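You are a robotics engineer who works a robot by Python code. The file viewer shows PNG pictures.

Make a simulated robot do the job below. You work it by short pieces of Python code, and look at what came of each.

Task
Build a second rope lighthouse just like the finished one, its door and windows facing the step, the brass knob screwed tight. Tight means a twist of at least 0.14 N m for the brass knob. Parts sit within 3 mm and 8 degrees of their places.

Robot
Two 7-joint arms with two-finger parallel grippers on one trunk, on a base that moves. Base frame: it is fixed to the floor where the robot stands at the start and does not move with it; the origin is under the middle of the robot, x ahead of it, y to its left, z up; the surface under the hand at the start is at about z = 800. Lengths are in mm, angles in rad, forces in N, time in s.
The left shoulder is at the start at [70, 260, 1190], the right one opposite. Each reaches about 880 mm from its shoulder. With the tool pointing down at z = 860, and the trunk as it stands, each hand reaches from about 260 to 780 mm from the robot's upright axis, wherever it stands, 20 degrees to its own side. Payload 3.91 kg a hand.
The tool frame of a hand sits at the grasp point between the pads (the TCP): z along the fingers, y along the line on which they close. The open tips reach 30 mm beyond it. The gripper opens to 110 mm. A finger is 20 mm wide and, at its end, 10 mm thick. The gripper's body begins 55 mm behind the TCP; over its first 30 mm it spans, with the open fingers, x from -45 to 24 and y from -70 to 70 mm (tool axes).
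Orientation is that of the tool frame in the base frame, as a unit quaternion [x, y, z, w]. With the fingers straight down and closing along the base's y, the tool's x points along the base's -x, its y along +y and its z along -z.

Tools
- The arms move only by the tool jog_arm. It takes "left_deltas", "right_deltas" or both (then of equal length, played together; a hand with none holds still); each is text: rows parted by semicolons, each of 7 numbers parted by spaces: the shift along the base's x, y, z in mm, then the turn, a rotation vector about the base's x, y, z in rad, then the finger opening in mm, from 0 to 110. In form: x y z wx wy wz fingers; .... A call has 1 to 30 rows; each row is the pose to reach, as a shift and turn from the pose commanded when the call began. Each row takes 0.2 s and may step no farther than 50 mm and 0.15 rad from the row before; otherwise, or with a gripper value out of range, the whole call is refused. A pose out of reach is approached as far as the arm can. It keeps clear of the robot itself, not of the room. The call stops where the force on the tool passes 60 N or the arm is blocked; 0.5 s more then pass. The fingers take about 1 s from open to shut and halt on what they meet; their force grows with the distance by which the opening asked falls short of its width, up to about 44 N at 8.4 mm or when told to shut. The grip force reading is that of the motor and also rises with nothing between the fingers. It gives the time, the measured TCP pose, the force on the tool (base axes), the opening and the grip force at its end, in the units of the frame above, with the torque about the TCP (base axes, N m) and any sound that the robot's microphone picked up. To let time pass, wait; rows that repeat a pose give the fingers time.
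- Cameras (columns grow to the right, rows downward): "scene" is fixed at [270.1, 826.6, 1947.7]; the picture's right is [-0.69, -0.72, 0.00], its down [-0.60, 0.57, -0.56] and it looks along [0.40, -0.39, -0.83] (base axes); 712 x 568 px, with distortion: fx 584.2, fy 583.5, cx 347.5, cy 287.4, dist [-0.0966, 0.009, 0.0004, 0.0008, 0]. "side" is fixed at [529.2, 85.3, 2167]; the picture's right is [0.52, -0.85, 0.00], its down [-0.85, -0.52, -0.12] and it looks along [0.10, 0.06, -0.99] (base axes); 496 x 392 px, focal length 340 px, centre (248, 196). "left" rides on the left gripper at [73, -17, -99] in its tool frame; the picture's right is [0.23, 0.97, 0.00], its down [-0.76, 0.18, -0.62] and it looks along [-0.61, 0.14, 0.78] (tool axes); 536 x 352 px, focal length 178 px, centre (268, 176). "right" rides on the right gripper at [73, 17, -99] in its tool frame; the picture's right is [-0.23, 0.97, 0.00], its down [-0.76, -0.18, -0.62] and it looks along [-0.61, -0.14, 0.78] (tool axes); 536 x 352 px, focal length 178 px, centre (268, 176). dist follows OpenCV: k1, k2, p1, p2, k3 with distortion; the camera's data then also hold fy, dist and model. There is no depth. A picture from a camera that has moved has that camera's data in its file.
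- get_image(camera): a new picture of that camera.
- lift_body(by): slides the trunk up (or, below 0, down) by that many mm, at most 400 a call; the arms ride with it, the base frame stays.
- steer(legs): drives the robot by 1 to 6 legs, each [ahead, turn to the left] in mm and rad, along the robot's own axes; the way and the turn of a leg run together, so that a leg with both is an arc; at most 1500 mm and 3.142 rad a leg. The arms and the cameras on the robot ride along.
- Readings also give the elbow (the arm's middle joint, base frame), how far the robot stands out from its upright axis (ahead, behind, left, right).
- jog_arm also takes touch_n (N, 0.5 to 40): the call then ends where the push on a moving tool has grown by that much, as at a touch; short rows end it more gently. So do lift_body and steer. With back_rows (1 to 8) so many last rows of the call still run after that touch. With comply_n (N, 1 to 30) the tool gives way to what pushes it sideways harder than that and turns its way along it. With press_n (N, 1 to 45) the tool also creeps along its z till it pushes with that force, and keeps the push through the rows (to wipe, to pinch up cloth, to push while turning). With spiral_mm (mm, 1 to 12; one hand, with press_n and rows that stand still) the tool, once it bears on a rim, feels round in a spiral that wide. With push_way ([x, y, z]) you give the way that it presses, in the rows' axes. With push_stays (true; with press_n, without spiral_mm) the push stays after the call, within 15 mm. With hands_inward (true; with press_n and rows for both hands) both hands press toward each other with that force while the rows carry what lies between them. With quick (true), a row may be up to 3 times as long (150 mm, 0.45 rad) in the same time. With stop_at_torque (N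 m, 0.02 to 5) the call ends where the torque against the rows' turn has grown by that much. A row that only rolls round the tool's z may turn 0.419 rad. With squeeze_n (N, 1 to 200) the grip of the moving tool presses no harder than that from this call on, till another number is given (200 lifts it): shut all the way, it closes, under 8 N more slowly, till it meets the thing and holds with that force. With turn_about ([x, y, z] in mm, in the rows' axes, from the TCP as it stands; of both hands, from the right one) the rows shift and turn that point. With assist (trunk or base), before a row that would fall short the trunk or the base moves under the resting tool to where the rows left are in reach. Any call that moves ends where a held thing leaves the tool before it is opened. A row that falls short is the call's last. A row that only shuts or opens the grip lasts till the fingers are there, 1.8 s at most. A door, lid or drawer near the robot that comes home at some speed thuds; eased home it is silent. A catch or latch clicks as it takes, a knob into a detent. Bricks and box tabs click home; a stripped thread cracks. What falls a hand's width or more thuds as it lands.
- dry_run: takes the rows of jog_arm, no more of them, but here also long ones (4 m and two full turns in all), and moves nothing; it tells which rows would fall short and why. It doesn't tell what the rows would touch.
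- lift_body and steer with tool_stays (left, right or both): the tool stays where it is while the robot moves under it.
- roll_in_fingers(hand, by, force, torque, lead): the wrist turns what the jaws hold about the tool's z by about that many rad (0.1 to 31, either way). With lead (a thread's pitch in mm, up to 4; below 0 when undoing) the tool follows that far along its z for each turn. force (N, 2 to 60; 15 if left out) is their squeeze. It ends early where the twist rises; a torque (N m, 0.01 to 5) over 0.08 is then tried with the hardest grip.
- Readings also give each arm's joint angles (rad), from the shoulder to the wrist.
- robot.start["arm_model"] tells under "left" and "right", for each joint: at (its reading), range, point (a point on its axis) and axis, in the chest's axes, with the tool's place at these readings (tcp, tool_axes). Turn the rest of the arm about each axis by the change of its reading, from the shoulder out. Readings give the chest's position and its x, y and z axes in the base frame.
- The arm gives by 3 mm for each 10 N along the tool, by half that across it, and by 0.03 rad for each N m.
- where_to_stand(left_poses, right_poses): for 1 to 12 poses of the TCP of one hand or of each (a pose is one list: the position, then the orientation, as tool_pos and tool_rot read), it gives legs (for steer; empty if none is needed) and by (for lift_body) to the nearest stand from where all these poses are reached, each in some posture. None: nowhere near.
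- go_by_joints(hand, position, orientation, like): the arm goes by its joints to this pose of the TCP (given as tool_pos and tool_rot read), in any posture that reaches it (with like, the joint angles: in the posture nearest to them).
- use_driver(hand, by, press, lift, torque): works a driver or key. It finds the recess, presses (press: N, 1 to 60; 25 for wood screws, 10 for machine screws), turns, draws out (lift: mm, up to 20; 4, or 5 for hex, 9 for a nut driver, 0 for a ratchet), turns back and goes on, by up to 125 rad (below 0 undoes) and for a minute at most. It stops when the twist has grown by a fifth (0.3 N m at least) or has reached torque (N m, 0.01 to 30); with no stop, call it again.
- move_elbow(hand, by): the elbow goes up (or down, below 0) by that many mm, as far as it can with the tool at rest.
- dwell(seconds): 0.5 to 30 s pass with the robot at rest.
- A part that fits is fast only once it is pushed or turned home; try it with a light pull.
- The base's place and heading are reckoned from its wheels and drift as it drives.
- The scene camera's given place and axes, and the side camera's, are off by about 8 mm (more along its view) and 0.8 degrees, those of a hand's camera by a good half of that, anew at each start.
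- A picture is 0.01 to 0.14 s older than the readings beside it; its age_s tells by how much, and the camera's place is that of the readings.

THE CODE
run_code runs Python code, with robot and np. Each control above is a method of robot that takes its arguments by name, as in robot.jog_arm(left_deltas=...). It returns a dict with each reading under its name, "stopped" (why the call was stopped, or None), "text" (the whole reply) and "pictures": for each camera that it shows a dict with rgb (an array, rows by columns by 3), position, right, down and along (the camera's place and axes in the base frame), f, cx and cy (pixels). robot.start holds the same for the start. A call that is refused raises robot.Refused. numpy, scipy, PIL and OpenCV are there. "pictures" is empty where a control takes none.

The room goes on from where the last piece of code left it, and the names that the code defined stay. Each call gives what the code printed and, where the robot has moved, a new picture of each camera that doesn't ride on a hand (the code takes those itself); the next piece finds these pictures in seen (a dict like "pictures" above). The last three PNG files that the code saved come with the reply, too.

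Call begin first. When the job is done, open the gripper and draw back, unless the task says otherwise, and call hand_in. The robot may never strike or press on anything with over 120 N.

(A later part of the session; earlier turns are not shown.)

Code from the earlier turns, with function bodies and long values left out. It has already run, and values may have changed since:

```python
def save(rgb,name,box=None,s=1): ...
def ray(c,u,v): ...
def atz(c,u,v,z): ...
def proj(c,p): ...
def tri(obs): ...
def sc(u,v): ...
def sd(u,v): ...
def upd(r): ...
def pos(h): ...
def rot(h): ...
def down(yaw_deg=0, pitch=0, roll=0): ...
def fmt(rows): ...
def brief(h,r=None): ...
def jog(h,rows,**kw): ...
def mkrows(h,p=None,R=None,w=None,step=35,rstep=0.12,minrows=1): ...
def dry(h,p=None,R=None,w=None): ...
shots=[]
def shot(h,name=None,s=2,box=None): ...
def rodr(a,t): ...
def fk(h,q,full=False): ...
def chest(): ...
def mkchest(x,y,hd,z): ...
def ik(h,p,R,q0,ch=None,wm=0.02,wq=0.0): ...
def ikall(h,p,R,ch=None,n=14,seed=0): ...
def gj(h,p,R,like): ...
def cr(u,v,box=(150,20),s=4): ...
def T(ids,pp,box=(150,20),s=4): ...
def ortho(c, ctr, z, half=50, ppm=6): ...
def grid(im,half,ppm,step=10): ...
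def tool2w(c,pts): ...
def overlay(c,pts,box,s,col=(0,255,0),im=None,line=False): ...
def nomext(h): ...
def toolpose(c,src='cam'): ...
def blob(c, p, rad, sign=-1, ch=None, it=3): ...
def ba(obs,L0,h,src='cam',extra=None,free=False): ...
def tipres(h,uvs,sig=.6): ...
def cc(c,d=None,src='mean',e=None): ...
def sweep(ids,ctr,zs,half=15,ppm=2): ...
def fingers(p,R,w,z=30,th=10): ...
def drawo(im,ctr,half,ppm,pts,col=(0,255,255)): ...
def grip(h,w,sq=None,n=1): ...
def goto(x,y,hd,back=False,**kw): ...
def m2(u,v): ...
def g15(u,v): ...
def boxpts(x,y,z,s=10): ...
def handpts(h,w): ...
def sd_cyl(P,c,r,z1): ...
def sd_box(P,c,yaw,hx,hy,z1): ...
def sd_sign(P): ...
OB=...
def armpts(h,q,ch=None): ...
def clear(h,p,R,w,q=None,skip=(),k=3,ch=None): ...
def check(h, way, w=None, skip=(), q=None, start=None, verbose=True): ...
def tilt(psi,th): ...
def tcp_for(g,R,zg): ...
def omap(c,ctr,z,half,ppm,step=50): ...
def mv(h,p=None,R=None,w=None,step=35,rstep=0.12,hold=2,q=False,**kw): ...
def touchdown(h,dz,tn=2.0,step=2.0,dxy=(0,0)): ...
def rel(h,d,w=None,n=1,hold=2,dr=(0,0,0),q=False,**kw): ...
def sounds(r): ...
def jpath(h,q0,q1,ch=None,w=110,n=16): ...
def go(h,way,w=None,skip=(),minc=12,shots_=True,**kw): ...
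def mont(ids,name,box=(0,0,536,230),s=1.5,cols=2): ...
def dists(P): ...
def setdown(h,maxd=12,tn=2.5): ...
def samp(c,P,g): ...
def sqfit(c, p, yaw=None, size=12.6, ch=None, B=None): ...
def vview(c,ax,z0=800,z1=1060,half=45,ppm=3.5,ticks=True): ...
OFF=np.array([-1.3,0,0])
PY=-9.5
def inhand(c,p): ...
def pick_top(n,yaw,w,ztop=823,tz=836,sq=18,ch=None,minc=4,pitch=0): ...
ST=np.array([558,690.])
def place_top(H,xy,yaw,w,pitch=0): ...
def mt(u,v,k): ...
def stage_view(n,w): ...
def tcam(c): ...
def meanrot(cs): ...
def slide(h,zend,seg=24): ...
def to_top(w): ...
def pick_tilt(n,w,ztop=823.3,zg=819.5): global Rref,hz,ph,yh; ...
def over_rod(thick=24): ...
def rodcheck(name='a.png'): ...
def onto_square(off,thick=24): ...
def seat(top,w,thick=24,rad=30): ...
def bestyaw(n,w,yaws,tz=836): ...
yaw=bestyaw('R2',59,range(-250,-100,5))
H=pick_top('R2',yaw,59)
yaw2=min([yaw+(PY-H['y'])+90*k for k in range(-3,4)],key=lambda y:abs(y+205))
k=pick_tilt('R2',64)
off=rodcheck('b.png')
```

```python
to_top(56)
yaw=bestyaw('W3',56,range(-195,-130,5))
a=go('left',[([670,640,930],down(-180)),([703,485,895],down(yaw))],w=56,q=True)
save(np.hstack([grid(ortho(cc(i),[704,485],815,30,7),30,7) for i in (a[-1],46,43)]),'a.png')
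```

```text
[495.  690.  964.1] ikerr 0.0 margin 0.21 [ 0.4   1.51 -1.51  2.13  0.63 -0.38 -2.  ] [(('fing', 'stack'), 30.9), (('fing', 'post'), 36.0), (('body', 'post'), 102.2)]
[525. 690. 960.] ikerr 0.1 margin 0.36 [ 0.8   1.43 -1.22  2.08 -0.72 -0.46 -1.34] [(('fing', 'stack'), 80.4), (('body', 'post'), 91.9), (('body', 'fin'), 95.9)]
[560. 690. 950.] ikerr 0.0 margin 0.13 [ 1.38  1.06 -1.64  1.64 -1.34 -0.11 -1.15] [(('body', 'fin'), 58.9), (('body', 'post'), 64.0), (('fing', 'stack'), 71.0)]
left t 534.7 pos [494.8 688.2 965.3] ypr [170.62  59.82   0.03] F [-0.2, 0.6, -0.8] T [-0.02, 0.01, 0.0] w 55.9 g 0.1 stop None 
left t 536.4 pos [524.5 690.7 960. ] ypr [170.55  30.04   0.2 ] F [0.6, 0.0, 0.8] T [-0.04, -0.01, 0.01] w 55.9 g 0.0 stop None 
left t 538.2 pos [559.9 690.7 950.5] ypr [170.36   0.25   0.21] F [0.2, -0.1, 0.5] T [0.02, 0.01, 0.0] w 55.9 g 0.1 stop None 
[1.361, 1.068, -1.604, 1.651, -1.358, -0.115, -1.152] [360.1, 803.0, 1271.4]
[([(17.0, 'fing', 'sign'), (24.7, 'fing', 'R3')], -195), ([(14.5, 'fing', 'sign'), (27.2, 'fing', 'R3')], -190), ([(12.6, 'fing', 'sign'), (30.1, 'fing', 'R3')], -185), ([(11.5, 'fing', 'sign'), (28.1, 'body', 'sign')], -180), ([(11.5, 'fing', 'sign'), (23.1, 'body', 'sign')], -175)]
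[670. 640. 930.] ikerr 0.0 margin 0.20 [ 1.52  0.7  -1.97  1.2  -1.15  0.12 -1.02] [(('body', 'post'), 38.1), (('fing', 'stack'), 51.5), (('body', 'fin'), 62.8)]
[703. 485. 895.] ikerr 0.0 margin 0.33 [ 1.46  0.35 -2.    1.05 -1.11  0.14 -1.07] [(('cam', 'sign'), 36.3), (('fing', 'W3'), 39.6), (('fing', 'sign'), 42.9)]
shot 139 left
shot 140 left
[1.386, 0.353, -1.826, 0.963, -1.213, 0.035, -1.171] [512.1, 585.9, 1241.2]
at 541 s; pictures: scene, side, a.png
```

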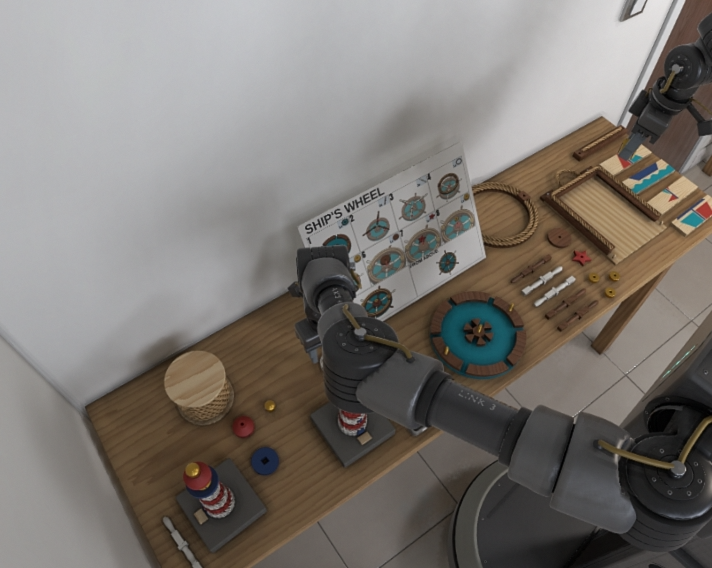

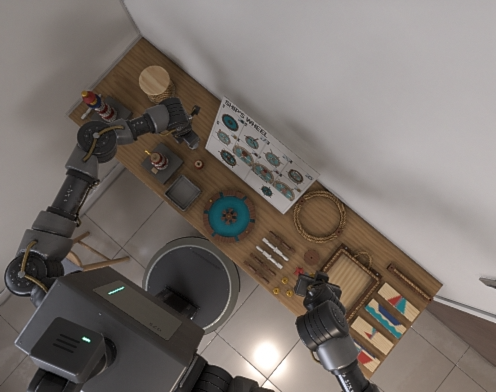

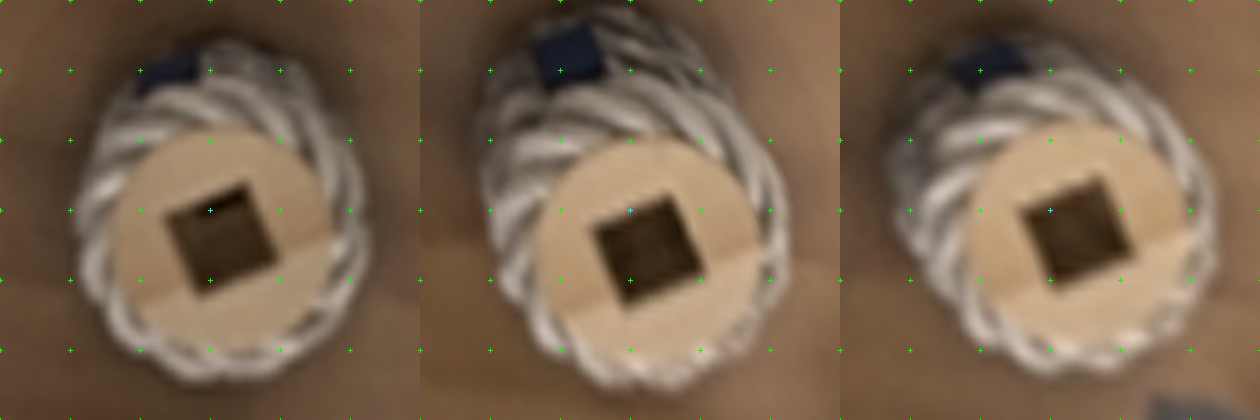

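```python
H=pick_top('W3',yaw,56)
yaw2=yaw+((PY+180)-H['y']); print(yaw2)
a=go('left',[([710,550,915],down(-180)),([690,650,915],down(-170)),([600,690,905],down(-185)),([550,690,900],down(-170)),([530,690,895],down(-110)),([*ST,870],down(yaw2))],w=0,q=True,shots_=False)
place_top(H,ST,yaw2,56)
go('left',[([530,690,920],down(-110))],shots_=False)
k=pick_tilt('W3',60)
save(shots[k]['rgb'],'b.png',(170,40,370,220),4)
```

```text
shot 141 left
seen [703.35 483.34 823.  ] 22.922124131633712 12.080567257123219 0.10038736489749193
[(16.2, 'fing', 'sign'), (24.1, 'fing', 'R3'), (24.9, 'cam', 'sign'), (41.2, 'body', 'sign')]
left t 544.3 pos [703.8 482.  834. ] ypr [164.83   0.14   0.21] F [0.2, -0.4, 0.1] T [0.0, 0.02, 0.0] w 55.9 g 0.0 stop None 
shot 142 left
off [0.38 0.76 0.  ] 22.987991992947688 0.08090671226912947
left t 545.9 pos [703.7 483.8 835.9] ypr [164.83   0.13   0.1 ] F [0.0, 1.0, 1.4] T [0.05, 0.0, -0.01] w 40.1 g 15.4 stop None 
shot 143 left
gripped [703.   482.65 823.  ] 22.57750214143424 12.557813277557358 0.07386547026801539 [-0.52  0.32 12.11]
left [703.1 482.6 880.8] F [-0.6, -0.4, -0.2] mean [-0.06, 0.01, -0.18] T [-0.01, -0.01, -0.02] w 40.1 stop None []
-47.07750214143425
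[710. 550. 915.] ikerr 0.0 margin 0.28 [ 1.45  0.46 -1.91  0.98 -1.18  0.13 -0.99] [(('body', 'sign'), 65.8), (('fing', 'table'), 67.9), (('body', 'stack'), 69.0)]
[690. 650. 915.] ikerr 0.0 margin 0.31 [ 1.47  0.63 -1.97  1.01 -1.13  0.17 -0.95] [(('fing', 'knob'), 63.1), (('fing', 'roof'), 70.7), (('body', 'stack'), 74.2)]
[600. 690. 905.] ikerr 0.0 margin 0.35 [ 1.46  0.92 -1.96  1.42 -1.1   0.   -1.12] [(('body', 'fin'), 49.0), (('body', 'stack'), 52.6), (('body', 'post'), 55.3)]
[550. 690. 900.] ikerr 0.0 margin 0.36 [ 1.42  1.03 -1.91  1.63 -1.11 -0.1  -0.8 ] [(('cam', 'fin'), 54.1), (('body', 'stack'), 57.2), (('body', 'post'), 68.4)]
[530. 690. 895.] ikerr 0.0 margin 0.34 [ 1.36  1.08 -1.84  1.69 -1.13 -0.15  0.26] [(('cam', 'fin'), 29.1), (('body', 'stack'), 46.5), (('body', 'post'), 57.4)]
[558. 690. 870.] ikerr 0.0 margin 0.35 [ 1.28  1.   -1.79  1.52 -1.1  -0.13  1.27] [(('fing', 'table'), 40.0), (('body', 'stack'), 43.9), (('fing', 'blue'), 52.7)]
[1.14, 1.004, -1.543, 1.494, -1.211, -0.202, 1.218] [364.6, 790.7, 1220.1]
[(17.6, 'fing', 'blue'), (36.5, 'fing', 'plate'), (43.9, 'body', 'stack')]
left t 558.6 pos [557.4 692.  844.3] ypr [-46.67   0.01  -0.26] F [-0.7, 0.1, -0.8] T [0.01, 0.01, -0.01] w 40.1 g 15.3 stop None 
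left t 561.3 pos [559.2 690.7 836. ] ypr [-46.67   0.12  -0.3 ] F [-0.4, -0.4, 0.9] T [0.03, -0.01, 0.05] w 40.1 g 15.5 stop stopped in row 11 (left hand): the force on the tool changed by as much as was asked; the commanded pose now lies on the row's line, as far along as the tool got 
left [559.3 690.8 836. ] F [-0.3, -0.7, 0.2] mean [-0.2, 0.04, 0.45] T [0.01, -0.02, -0.03] w 40.1 stop None []
left [559.5 691.4 835.3] F [-0.3, 0.1, 2.5] mean [-0.95, -0.63, 2.72] T [0.01, -0.01, 0.02] w 40.1 stop None []
left [559.7 691.4 835.3] F [-0.5, -0.3, 0.4] mean [0.07, 0.06, 0.12] T [0.03, 0.01, 0.02] w 55.9 stop None []
left t 566.0 pos [559.3 691.  894.8] ypr [-46.67   0.01  -0.26] F [0.7, -0.4, 0.0] T [0.03, -0.02, -0.03] w 55.9 g 0.0 stop None 
shot 144 left
(array([558.31, 690.6 , 823.  ]), np.float64(-8.95130055704484), np.float64(11.978020640538736), np.float64(0.10908108847450723))
[530. 690. 920.] ikerr 0.0 margin 0.24 [ 1.46  1.09 -1.91  1.73 -1.15 -0.12  0.29] [(('fing', 'W3'), 43.8), (('cam', 'fin'), 49.7), (('fing', 'blue'), 63.3)]
left t 568.7 pos [528.4 689.2 921. ] ypr [-110.2    0.     0. ] F [-1.0, -0.3, -0.3] T [0.01, -0.03, -0.02] w 55.9 g 0.1 stop None 
[1.272, 1.115, -1.602, 1.737, -1.295, -0.176, 0.264] [343.2, 814.3, 1253.7]
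[545. 690. 935.] ikerr 0.0 margin 0.23 [ 1.56  1.07 -1.97  1.72 -1.16 -0.07 -1.08] [(('cam', 'fin'), 31.7), (('body', 'post'), 58.2), (('body', 'fin'), 65.7)]
[520. 690. 935.] ikerr 0.0 margin 0.45 [ 1.23  1.43 -1.8   2.06 -0.54 -0.47 -1.36] [(('fing', 'stack'), 72.4), (('body', 'post'), 76.9), (('fing', 'W3'), 79.1)]
[521.38 697.81 901.5 ] ikerr 0.1 margin 0.47 [ 0.62  1.37 -1.77  1.92  0.66 -0.33 -1.94] [(('fing', 'W3'), 53.7), (('fing', 'plate'), 66.7), (('fing', 'fplate'), 69.1)]
[546.03 693.69 871.5 ] ikerr 0.0 margin 0.72 [ 0.56  1.28 -1.68  1.79  0.62 -0.31 -1.91] [(('fing', 'W3'), 24.0), (('fing', 'plate'), 46.9), (('fing', 'table'), 47.8)]
[0.702, 1.26, -1.881, 1.773, 0.686, -0.319, -1.883] [242.2, 839.0, 1198.7]
shot 145 left
seen [559.24 690.14 823.3 ] -9.22938435708724 12.06988473443009 0.137576360513462
[(28.9, 'fing', 'blue'), (30.6, 'fing', 'plate'), (36.7, 'fing', 'fplate')]
left t 578.4 pos [546.4 690.1 828.1] ypr [170.77  59.74   0.52] F [0.5, -0.2, -0.3] T [0.0, 0.0, 0.02] w 59.9 g 0.0 stop None 
shot 146 left
around [559.56 688.57 823.3 ] -9.087405609217639 0.07735458285846353 [ 3.78 -1.   13.93]
left t 580.1 pos [545.9 691.4 828.4] ypr [170.85  59.83   0.43] F [-0.7, -0.1, 0.9] T [0.0, 0.01, -0.02] w 40.1 g 16.3 stop None 
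shot 147 left
in hand [13.   -2.42 -4.23] -8.507523601304001 12.27296735065442 0.09978287916256476
left [545.5 692.6 870. ] F [0.3, 0.2, 0.2] mean [-0.03, -0.2, -0.03] T [0.01, 0.05, -0.03] w 40.1 stop None []
shot 148 left
lifted [13.22 -2.45 -4.23] -10.035833810479472 12.018200235674557 0.3144438288749765
at 581 s; pictures: scene, side, b.png
```

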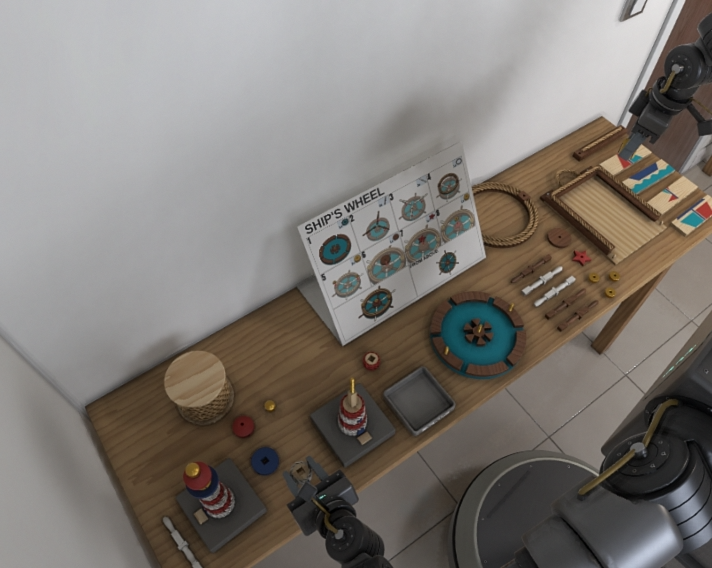

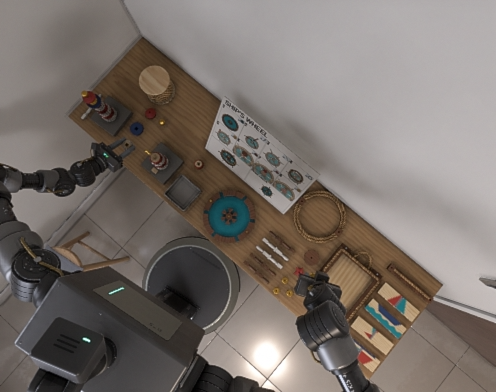

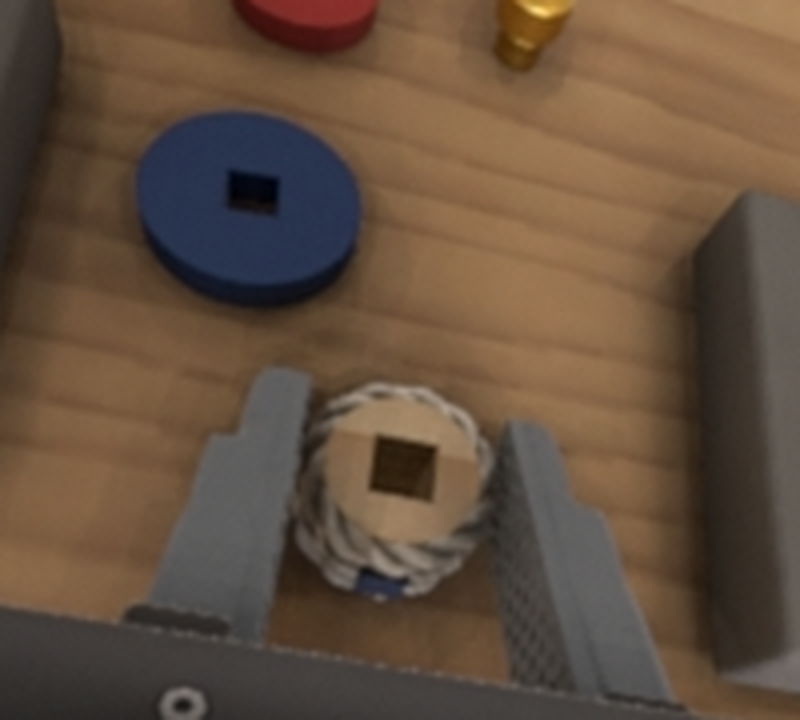

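```python
off=over_rod()
if np.linalg.norm(off)>.9 and np.linalg.norm(off)<3:
    rel('left',[off[0],off[1],0],hold=3); off=rodcheck()
import shutil; shutil.copy('a.png','b.png')
if np.linalg.norm(off)<.9 and onto_square(off*.8): seat(922.5,60)
```

```text
[ 545.5  692.6 1000. ] ikerr 0.0 margin 0.40 [ 0.64  1.53 -1.49  2.11  0.34 -0.42 -1.84] [(('fing', 'table'), 78.7), (('fing', 'blue'), 81.7), (('body', 'stack'), 86.9)]
[ 558.5   606.22 1072.53] ikerr 0.0 margin 0.14 [ 0.75  1.46 -1.28  2.37 -0.01 -0.77 -1.67] [(('fing', 'post'), 42.9), (('body', 'post'), 83.3), (('fing', 'stack'), 108.6)]
[ 558.5   546.22 1071.53] ikerr 0.0 margin 0.07 [ 0.76  1.3  -1.25  2.45 -0.08 -1.   -1.66] [(('fing', 'post'), 13.8), (('body', 'post'), 76.8), (('wrist', 'post'), 109.8)]
[1.141, 1.304, -1.703, 2.457, 0.052, -1.023, -1.667] [273.9, 844.0, 1253.2]
shot 149 left
off [-1.01 -0.63]
left [ 559.7  545.8 1066.5] F [0.3, -0.4, -0.5] mean [0.31, -0.11, -0.06] T [-0.02, 0.04, -0.01] w 40.1 stop None []
left t 589.0 pos [ 558.3  545.4 1046.1] ypr [169.93  59.53  -0.74] F [0.5, -0.2, 0.5] T [0.0, 0.0, 0.02] w 40.1 g 17.1 stop None 
left t 591.2 pos [ 559.2  545.2 1010.9] ypr [169.85  59.53  -0.65] F [-1.0, 0.2, 0.7] T [0.0, -0.03, -0.02] w 40.1 g 16.8 stop None 
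shot 150 left
rod tip off [-0.47  1.28] tp [ 559.96  545.45 1010.4 ]
left [ 558.7  547.1 1009.7] F [0.3, -0.5, -0.3] mean [-0.12, -0.17, -0.24] T [0.01, 0.03, 0.02] w 40.1 stop None []
shot 151 left
rod tip off [0.03 0.47] tp [ 559.1   546.56 1009.86]
left [ 558.1  546.9 1008.2] F [0.9, -0.2, -0.3] mean [0.05, -0.03, -0.12] T [0.01, 0.01, 0.02] w 40.1 stop None []
left t 596.9 pos [ 558.3  546.2 1003.1] ypr [169.82  59.69  -0.68] F [-0.2, -0.5, 0.1] T [0.02, -0.01, -0.02] w 40.1 g 17.3 stop stopped in row 8 (left hand): the force on the tool changed by as much as was asked; the commanded pose now lies on the row's line, as far along as the tool got 
left [ 558.2  546.2 1003.4] F [0.4, -0.4, -0.8] mean [0.11, -0.58, -0.36] T [0.0, -0.01, -0.04] w 40.1 stop None []
underside at 975.1743379279485
at 598 s; pictures: scene, side, a.png, b.png
```

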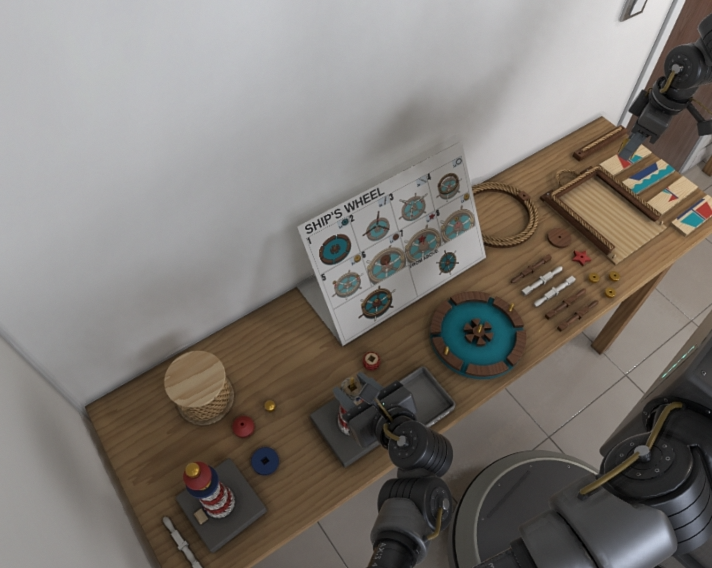

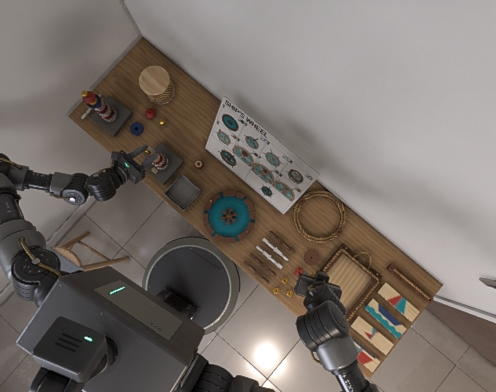

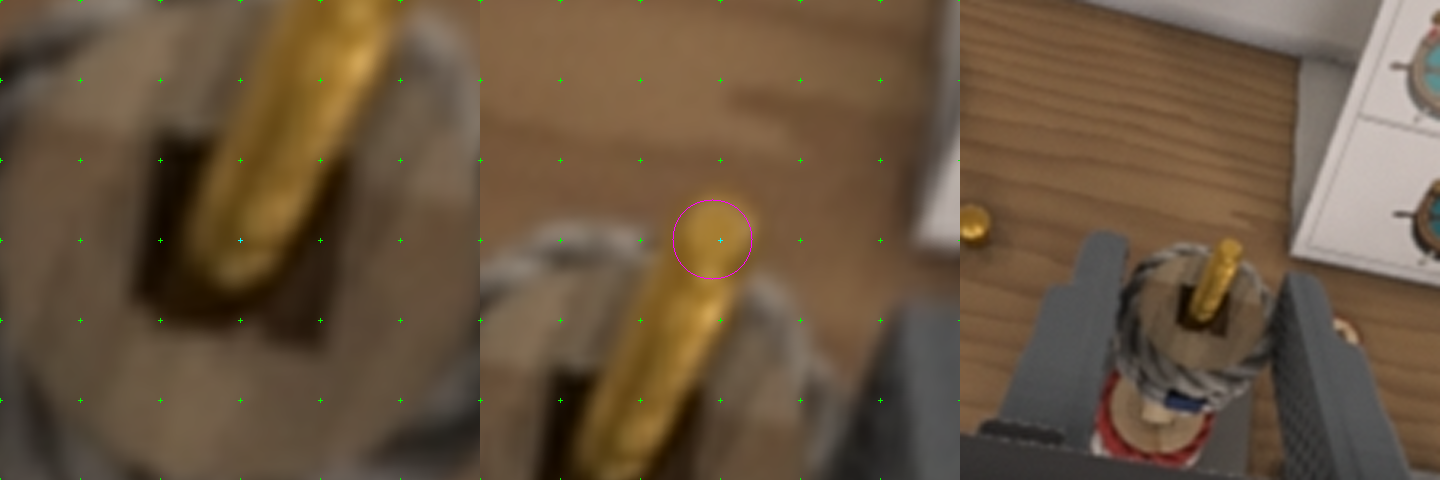

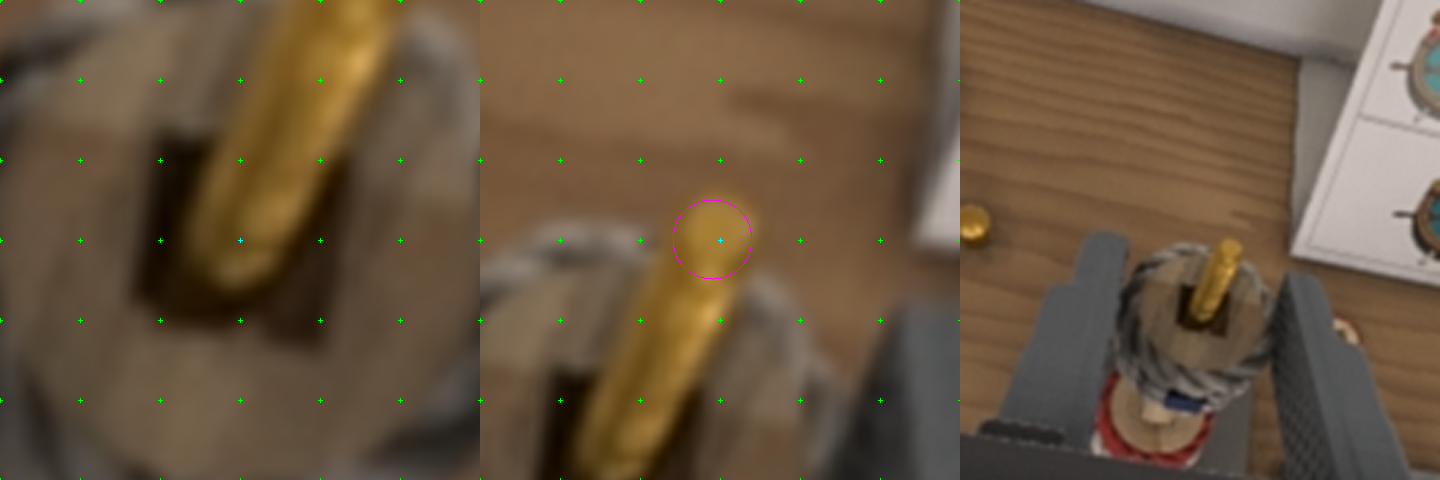

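```python
rel('left',[0.45,0,2],hold=3)
off=rodcheck('b.png')
r=touchdown('left',12,3,1.0)
if not r['stopped']: seat(922.5,60)
```

```text
left [ 559.1  547.6 1006.4] F [0.3, -0.7, -0.3] mean [0.27, -0.09, -0.24] T [0.0, 0.05, -0.01] w 40.1 stop None []
shot 152 left
rod tip off [-0.09 -1.16] tp [ 559.44  547.43 1006.5 ]
left t 600.9 pos [ 558.2  547.2 1003.8] ypr [169.73  59.52  -0.85] F [-0.6, -0.5, -0.8] T [-0.02, -0.03, 0.0] w 40.1 g 16.8 stop stopped in row 4 (left hand): the force on the tool changed by as much as was asked; the commanded pose now lies on the row's line, as far along as the tool got
at 601 s; pictures: scene, side, b.png
```

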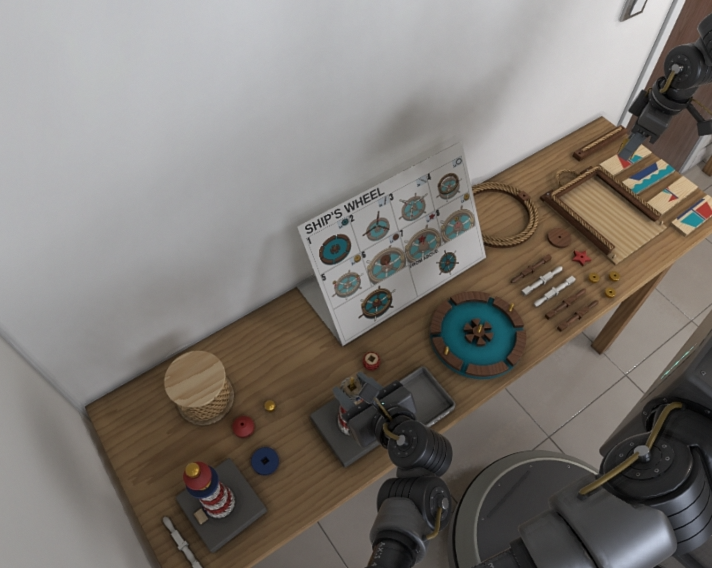

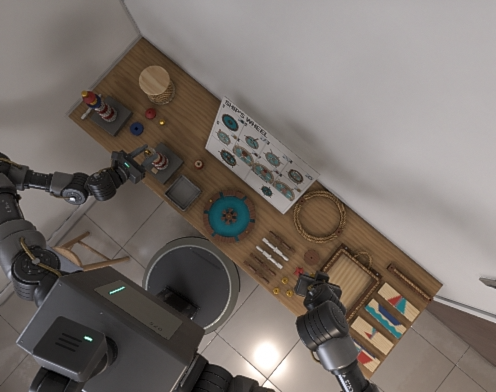

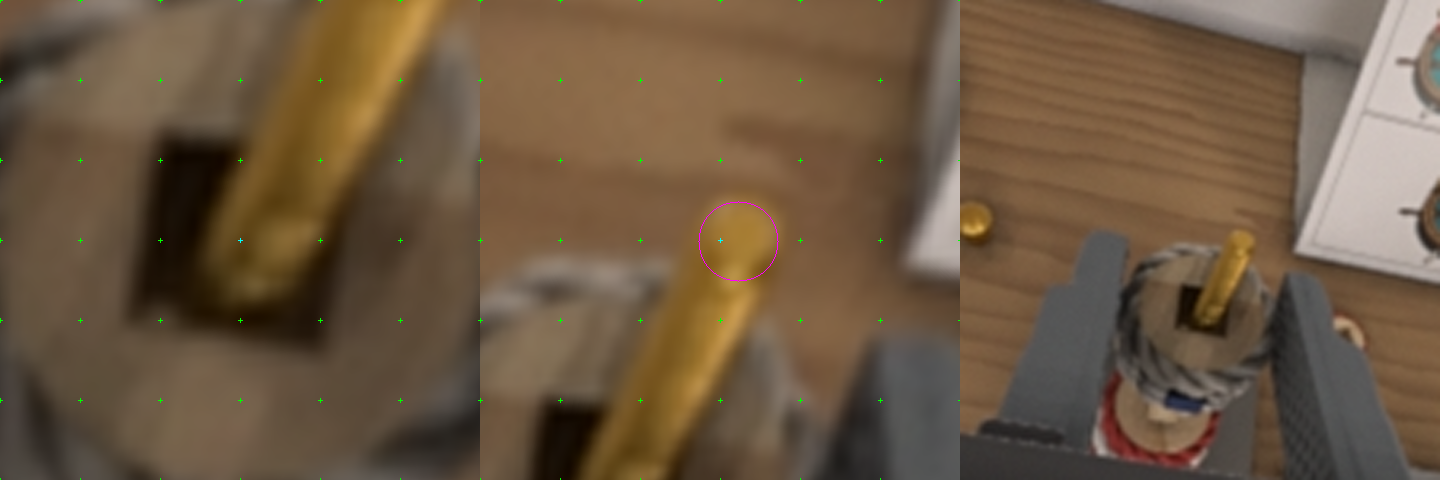

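```python
def retry_square(n=4):
    for k in range(n):
        off=rodcheck('b.png')
        rel('left',[off[0]+.15,off[1],0.6],hold=3)
        r=touchdown('left',10,3,1.0)
        if not r['stopped']: return True
    return False
ok=retry_square(3); print(ok)
if ok: seat(922.5,60)
```

```text
shot 153 left
rod tip off [-0.22 -0.34] tp [ 559.15  547.23 1004.04]
left [ 559.4  547.5 1005.3] F [0.1, -0.1, 0.3] mean [-0.05, 0.13, -0.1] T [0.02, 0.0, -0.03] w 40.1 stop None []
left t 605.0 pos [558.9 547.5 995.6] ypr [169.73  59.69  -0.6 ] F [-0.3, -1.0, 0.1] T [-0.03, -0.03, 0.0] w 40.1 g 16.9 stop None 
True
left [559.6 546.6 970.1] F [0.0, -0.8, 0.4] mean [-0.35, 0.18, -0.25] T [-0.04, -0.02, 0.0] w 40.1 stop None []
left [558.6 546.2 959.5] F [-0.4, -0.6, 0.2] mean [-0.13, 0.24, -0.02] T [0.0, -0.01, -0.03] w 40.1 stop None []
left t 611.2 pos [559.1 546.6 951.4] ypr [169.85  59.53  -0.65] F [0.4, 0.4, 1.0] T [0.0, -0.04, 0.01] w 40.1 g 17.0 stop stopped in row 11 (left hand): the force on the tool changed by as much as was asked; the commanded pose now lies on the row's line, as far along as the tool got 
left [559.1 546.6 951.3] F [-1.3, 0.1, 2.4] mean [-0.41, 0.1, 2.51] T [-0.08, -0.06, -0.02] w 40.1 stop None []
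seat: underside at 923.0743379279485 expected 922.5
left [559.2 546.6 951.1] F [-0.4, 0.3, 0.2] mean [0.14, -0.14, 0.0] T [0.0, 0.01, 0.03] w 59.9 stop None []
left [557.8 547.  972.7] F [0.2, 0.1, -0.5] mean [-0.36, 0.39, 0.26] T [0.0, -0.02, 0.01] w 59.9 stop None []
left [503.9 557.2 988.5] F [-0.2, -0.2, -0.3] mean [-0.27, 0.18, 0.41] T [0.0, -0.02, 0.02] w 59.9 stop None []
shot 154 left
at 616 s; pictures: scene, side, b.png, a.png
```

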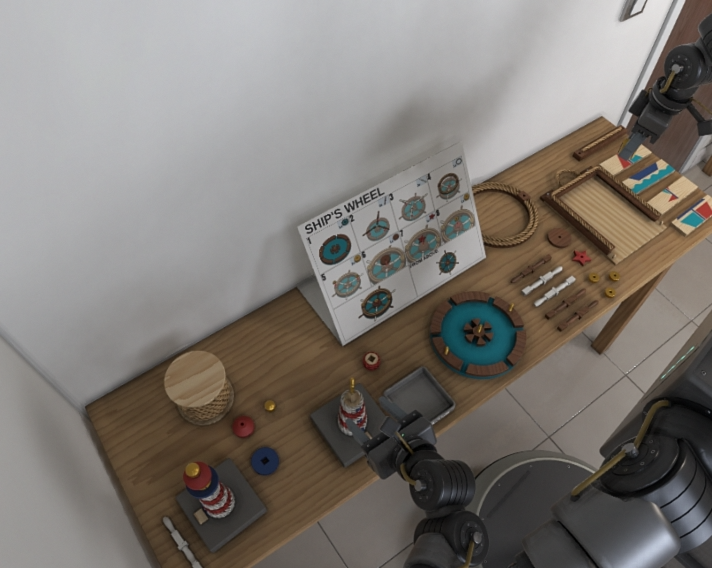

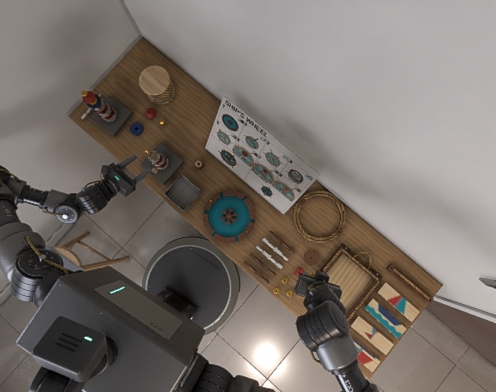

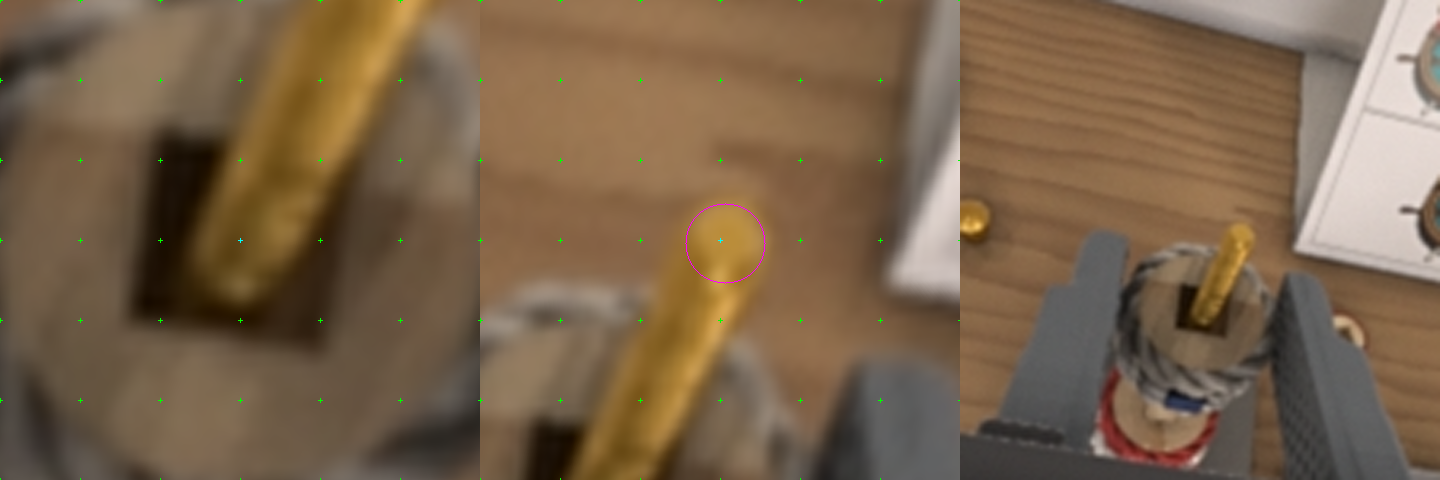

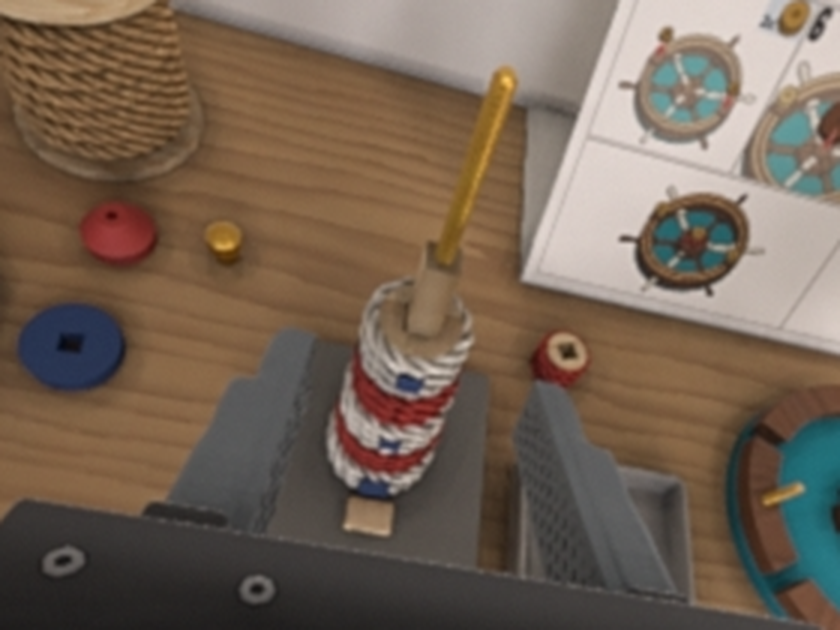

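```python
to_top(52)
yaw=bestyaw('R3',52,range(-200,-120,5))
a=go('left',[([680,650,930],down(-180)),([710,550,930],down(-170)),([680,440,925],down(yaw)),([645,417,895],down(yaw))],w=52,q=True)
H=pick_top('R3',yaw,52)
yaw2=min([yaw+(PY-H['y'])+90*k for k in range(-3,4)],key=lambda y:abs(y+205)); print(yaw2)
a=go('left',[([680,430,925],down(-170)),([712,550,925],down(-175)),([690,650,915],down(-180)),([610,690,905],down(-190)),([*ST,870],down(yaw2))],w=0,q=True,shots_=False)
place_top(H,ST,yaw2,52)
k=pick_tilt('R3',56)
save(shots[k]['rgb'],'b.png',(170,40,370,220),4)
off=over_rod()
```

```text
[495.  690.  988.5] ikerr 0.0 margin 0.13 [ 0.39  1.58 -1.45  2.21  0.58 -0.41 -1.97] [(('fing', 'stack'), 30.9), (('fing', 'post'), 35.8), (('body', 'post'), 102.2)]
[525. 690. 960.] ikerr 0.1 margin 0.33 [ 0.77  1.44 -1.17  2.09 -0.74 -0.46 -1.33] [(('fing', 'stack'), 79.1), (('body', 'post'), 91.9), (('body', 'fin'), 95.9)]
[560. 690. 950.] ikerr 0.0 margin 0.11 [ 1.38  1.07 -1.63  1.65 -1.35 -0.11 -1.14] [(('body', 'fin'), 58.9), (('body', 'post'), 64.0), (('fing', 'stack'), 69.6)]
left t 617.6 pos [494.9 691.1 987.3] ypr [170.82  60.09   0.39] F [0.0, -0.2, -0.8] T [-0.01, 0.0, -0.03] w 51.7 g 0.1 stop None 
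left t 619.3 pos [524.7 688.2 961.2] ypr [170.62  29.88  -0.01] F [0.2, -0.7, -1.0] T [-0.01, -0.01, -0.02] w 51.7 g 0.1 stop None 
left t 621.0 pos [560.2 690.5 949.8] ypr [170.48   0.12   0.1 ] F [-0.8, -0.3, 0.7] T [-0.03, 0.0, 0.01] w 51.7 g 0.2 stop None 
[1.288, 1.061, -1.489, 1.632, -1.415, -0.145, -1.171] [359.5, 800.9, 1256.7]
[([(22.8, 'cam', 'sign'), (22.8, 'fing', 'plate')], -190), ([(22.5, 'fing', 'plate'), (29.7, 'fing', 'tray')], -125), ([(21.7, 'cam', 'sign'), (26.5, 'fing', 'plate')], -195), ([(21.2, 'cam', 'sign'), (30.5, 'fing', 'plate')], -200), ([(19.5, 'fing', 'plate'), (30.9, 'fing', 'tray')], -130)]
[680. 650. 930.] ikerr 0.0 margin 0.17 [ 1.52  0.67 -1.97  1.1  -1.16  0.15 -1.09] [(('body', 'post'), 48.5), (('body', 'stack'), 50.4), (('fing', 'stack'), 58.6)]
[710. 550. 930.] ikerr 0.0 margin 0.31 [ 1.52  0.46 -1.99  1.04 -1.16  0.18 -0.76] [(('body', 'stack'), 60.6), (('body', 'post'), 69.4), (('fing', 'knob'), 78.2)]
[680. 440. 925.] ikerr 0.0 margin 0.33 [ 1.54  0.33 -2.03  1.24 -1.12  0.12 -0.78] [(('cam', 'sign'), 36.3), (('body', 'stack'), 58.3), (('fing', 'sign'), 60.1)]
[645. 417. 895.] ikerr 0.0 margin 0.37 [ 1.49  0.33 -2.01  1.36 -1.1   0.02 -0.68] [(('body', 'stack'), 35.0), (('fing', 'R3'), 39.5), (('fing', 'plate'), 47.4)]
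shot 155 left
shot 156 left
shot 157 left
shot 158 left
[1.428, 0.353, -1.885, 1.34, -1.189, -0.047, -0.737] [512.3, 588.9, 1247.6]
shot 159 left
seen [645.45 416.57 823.  ] 12.71140730648105 12.001411935408392 0.08881657728557588
[(22.0, 'cam', 'sign'), (23.9, 'fing', 'plate'), (35.5, 'body', 'stack'), (53.2, 'fing', 'sign')]
left t 629.2 pos [644.5 415.2 837.3] ypr [170.24  -0.03  -0.34] F [1.0, -0.1, 0.2] T [0.0, -0.01, -0.01] w 51.7 g 0.0 stop None 
shot 160 left
off [0.45 1.03 0.  ] 13.09549175786521 0.07723629726567116
left [646.1 419.4 837.9] F [-1.1, -0.5, -0.2] mean [0.38, -0.02, 0.17] T [-0.01, 0.0, 0.02] w 51.7 stop None []
left t 631.5 pos [645.9 419.5 838.4] ypr [169.9    0.09  -0.24] F [-0.8, -0.3, -0.3] T [-0.02, 0.03, 0.0] w 36.2 g 16.6 stop None 
shot 161 left
gripped [644.7  418.06 823.  ] 12.898408195211928 12.445020300469656 0.07321153393008385 [-0.84  0.32 13.95]
left [644.6 417.2 881.8] F [-0.2, -0.9, 1.4] mean [-0.36, 0.17, 0.0] T [-0.02, 0.0, 0.01] w 36.2 stop None []
-212.3984081952119
[680. 430. 925.] ikerr 0.0 margin 0.27 [ 1.5   0.33 -1.92  1.23 -1.2   0.06 -0.46] [(('cam', 'sign'), 49.7), (('body', 'stack'), 54.7), (('fing', 'sign'), 62.4)]
[712. 550. 925.] ikerr 0.0 margin 0.31 [ 1.53  0.45 -2.06  1.04 -1.11  0.22 -0.82] [(('body', 'stack'), 47.8), (('body', 'post'), 56.8), (('fing', 'sign'), 60.8)]
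[690. 650. 915.] ikerr 0.0 margin 0.36 [ 1.51  0.63 -2.04  1.03 -1.1   0.21 -1.09] [(('body', 'stack'), 56.6), (('fing', 'knob'), 63.1), (('fing', 'roof'), 70.9)]
[610. 690. 905.] ikerr 0.0 margin 0.36 [ 1.49  0.89 -1.98  1.39 -1.1   0.03 -1.22] [(('body', 'stack'), 42.2), (('body', 'fin'), 48.2), (('body', 'post'), 58.9)]
[558. 690. 870.] ikerr 0.0 margin 0.40 [ 1.38  0.99 -1.94  1.55 -1.04 -0.09 -1.57] [(('fing', 'table'), 40.0), (('body', 'stack'), 42.9), (('fing', 'blue'), 51.0)]
[1.484, 0.963, -2.121, 1.562, -0.951, -0.044, -1.525] [391.7, 782.7, 1272.6]
[(23.4, 'fing', 'blue'), (34.5, 'fing', 'plate'), (42.8, 'fing', 'fplate')]
left t 641.0 pos [557.9 691.1 847.1] ypr [147.7   -0.14  -0.08] F [0.1, 0.4, -0.2] T [0.0, -0.01, 0.0] w 36.2 g 17.0 stop None 
left t 644.0 pos [558.9 690.7 836.6] ypr [147.7   -0.14  -0.08] F [-1.0, -0.1, -0.4] T [0.05, 0.01, -0.02] w 36.2 g 16.5 stop stopped in row 12 (left hand): the force on the tool changed by as much as was asked; the commanded pose now lies on the row's line, as far along as the tool got 
left [560.1 689.9 836.3] F [-0.2, 0.5, 1.5] mean [0.09, 0.14, 0.42] T [-0.01, -0.02, 0.0] w 36.2 stop None []
left [560.  689.8 836.3] F [-0.5, 0.0, 1.9] mean [-0.06, -0.1, 2.77] T [-0.03, -0.02, -0.01] w 36.2 stop None []
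left [560.1 690.  835.8] F [-0.6, 0.1, -0.2] mean [-0.05, -0.19, -0.25] T [-0.02, -0.01, -0.05] w 51.7 stop None []
left t 648.7 pos [557.4 690.6 894.7] ypr [147.7   -0.14  -0.08] F [0.0, -0.8, 0.0] T [0.01, 0.05, -0.05] w 51.7 g 0.0 stop None 
shot 162 left
(array([557.33, 689.46, 823.  ]), np.float64(-9.422373046206271), np.float64(11.946061449212474), np.float64(0.0703206027973166))
[545. 690. 935.] ikerr 0.0 margin 0.32 [ 1.58  1.06 -2.    1.72 -1.15 -0.06 -1.08] [(('body', 'stack'), 61.6), (('body', 'post'), 65.3), (('body', 'fin'), 65.7)]
[520. 690. 935.] ikerr 0.0 margin 0.45 [ 1.24  1.43 -1.81  2.06 -0.54 -0.46 -1.36] [(('body', 'stack'), 73.3), (('fing', 'stack'), 73.6), (('body', 'post'), 76.9)]
[521.78 696.41 901.5 ] ikerr 0.1 margin 0.47 [ 0.62  1.37 -1.78  1.92  0.66 -0.33 -1.94] [(('fing', 'R3'), 53.8), (('fing', 'plate'), 67.2), (('fing', 'fplate'), 71.2)]
[546.43 692.29 871.5 ] ikerr 0.0 margin 0.72 [ 0.57  1.28 -1.69  1.79  0.62 -0.31 -1.91] [(('fing', 'R3'), 24.0), (('fing', 'plate'), 47.4), (('fing', 'table'), 47.8)]
[0.88, 1.241, -2.121, 1.785, 0.761, -0.354, -1.852] [259.7, 841.5, 1204.9]
shot 163 left
seen [559.45 689.19 823.3 ] -9.859605031491052 12.239357874610922 0.10078791931953582
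[(28.7, 'fing', 'blue'), (31.7, 'fing', 'plate'), (39.6, 'fing', 'fplate')]
left t 656.9 pos [547.  691.5 827.4] ypr [170.    59.79  -0.59] F [0.1, -0.8, -1.1] T [0.02, -0.02, -0.01] w 55.8 g 0.0 stop None 
shot 164 left
around [559.06 689.74 823.3 ] -9.460641864374342 0.04832640113202716 [ 3.4  -1.42 11.85]
left [546.9 691.6 825.5] F [0.0, -0.1, -0.7] mean [0.15, 0.14, 0.08] T [0.01, 0.0, 0.0] w 55.8 stop None []
left t 659.7 pos [547.3 691.7 825. ] ypr [170.    59.79  -0.59] F [-0.7, 0.0, 0.3] T [-0.01, -0.02, -0.02] w 35.8 g 17.3 stop None 
shot 165 left
in hand [11.64 -2.24 -2.47] -9.705353292387391 12.354970640352994 0.05093891788734073
left [546.2 691.6 866.9] F [-1.1, 1.1, -0.2] mean [-0.12, 0.18, 0.04] T [0.01, 0.0, -0.03] w 35.8 stop None []
shot 166 left
lifted [11.89 -2.28 -2.47] -10.591922969438373 12.081543131336472 0.24087637926348285
[ 546.2  691.6 1000. ] ikerr 0.0 margin 0.38 [ 0.76  1.54 -1.59  2.14  0.33 -0.44 -1.83] [(('fing', 'table'), 76.4), (('fing', 'blue'), 79.5), (('body', 'stack'), 80.8)]
[ 559.86  606.04 1070.77] ikerr 0.0 margin 0.13 [ 0.85  1.47 -1.36  2.38 -0.03 -0.79 -1.65] [(('fing', 'post'), 42.6), (('body', 'post'), 81.2), (('fing', 'stack'), 89.6)]
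[ 559.86  546.04 1069.77] ikerr 0.0 margin 0.06 [ 0.84  1.3  -1.32  2.45 -0.11 -1.02 -1.61] [(('fing', 'post'), 12.1), (('body', 'post'), 74.7), (('fing', 'stack'), 98.5)]
[1.237, 1.29, -1.868, 2.454, 0.187, -1.025, -1.742] [280.4, 842.4, 1259.1]
shot 167 left
off [0.16 1.15]
left [ 560.2  547.8 1063. ] F [0.5, 0.4, -0.6] mean [-0.12, -0.1, -0.19] T [0.01, 0.01, 0.0] w 35.8 stop None []
left t 668.6 pos [ 559.   545.9 1041.8] ypr [169.81  59.79  -0.7 ] F [-0.2, -0.3, 0.4] T [0.0, 0.0, 0.0] w 35.8 g 17.1 stop None 
left t 670.6 pos [ 559.1  547.  1009.5] ypr [170.    59.79  -0.59] F [0.3, 0.4, 0.2] T [0.03, 0.01, -0.02] w 35.8 g 16.9 stop None 
shot 168 left
rod tip off [ 0.34 -0.41] tp [ 558.94  547.25 1009.79]
at 672 s; pictures: scene, side, b.png, a.png
```

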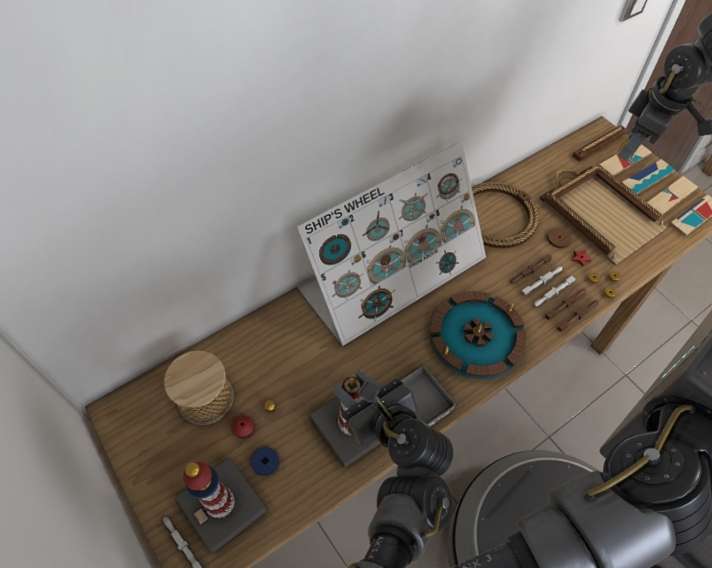

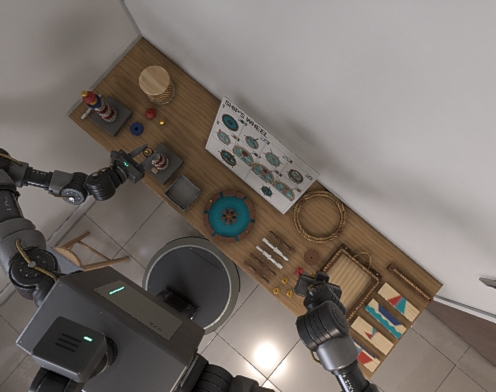

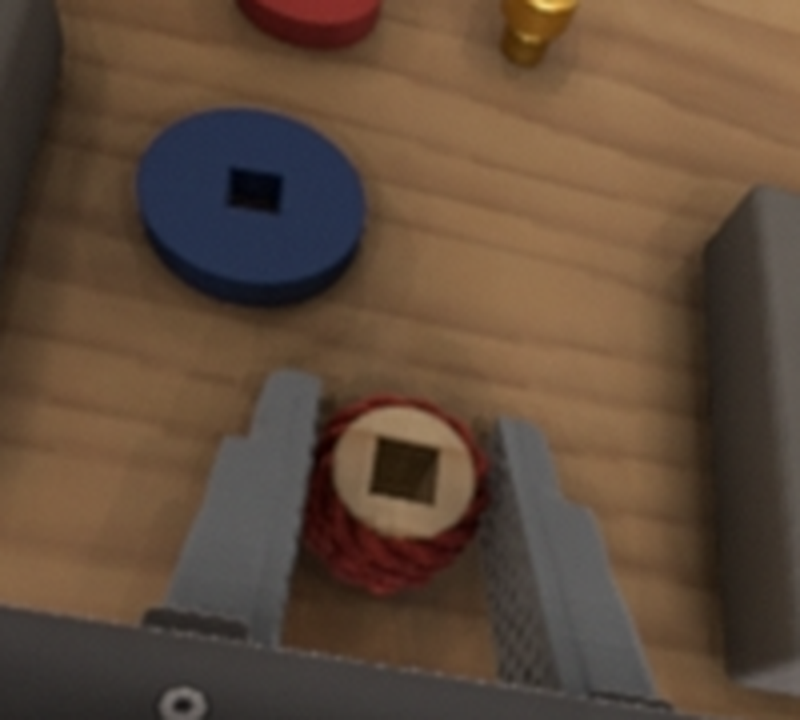

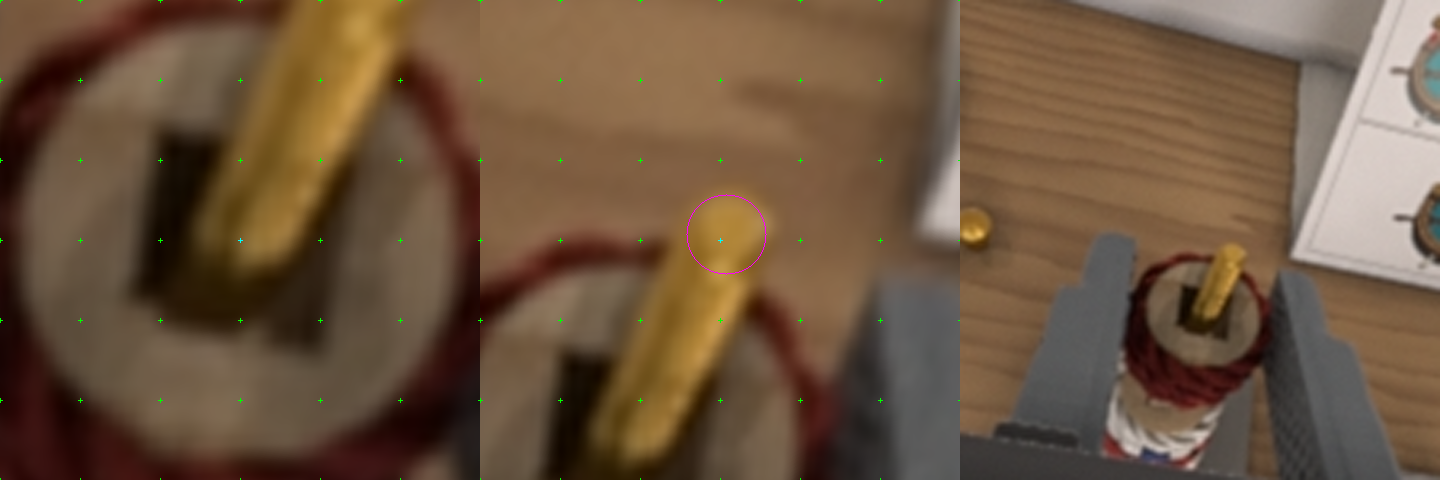

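```python
ok=onto_square(off+[.15,0]) or retry_square(3)
if ok: seat(946.7,56)
```

```text
left [ 560.9  546.9 1007.5] F [0.7, -0.4, -0.9] mean [0.43, 0.14, -0.09] T [-0.04, 0.01, 0.0] w 35.8 stop None []
left t 676.3 pos [560.2 545.8 991.3] ypr [170.    59.79  -0.59] F [-0.3, -0.4, -0.2] T [-0.02, 0.02, -0.02] w 35.8 g 17.3 stop None 
left [559.7 545.6 980.8] F [-1.0, -0.7, -0.3] mean [-0.34, 0.11, -0.11] T [0.03, 0.0, 0.02] w 35.8 stop None []
left t 680.5 pos [561.3 546.4 973. ] ypr [170.    59.79  -0.59] F [1.0, 0.6, 0.3] T [0.02, 0.02, -0.03] w 35.8 g 16.8 stop stopped in row 11 (left hand): the force on the tool changed by as much as was asked; the commanded pose now lies on the row's line, as far along as the tool got 
left [561.2 546.3 972.9] F [-0.7, -0.2, 3.4] mean [-0.18, 0.34, 3.06] T [0.01, -0.02, -0.02] w 35.8 stop None []
seat: underside at 946.4328251188826 expected 946.7
left [560.8 546.8 970.6] F [0.0, 0.3, -0.3] mean [-0.02, 0.14, -0.19] T [0.0, 0.01, -0.01] w 55.9 stop None []
left [559.8 546.6 995.2] F [-0.2, -0.1, -0.5] mean [-0.19, -0.25, 0.08] T [-0.02, -0.04, 0.02] w 55.9 stop None []
left [ 505.6  555.1 1009.6] F [0.1, -0.2, -0.8] mean [-0.2, 0.07, 0.28] T [0.0, 0.01, 0.0] w 55.9 stop None []
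shot 169 left
at 685 s; pictures: scene, side, a.png
```

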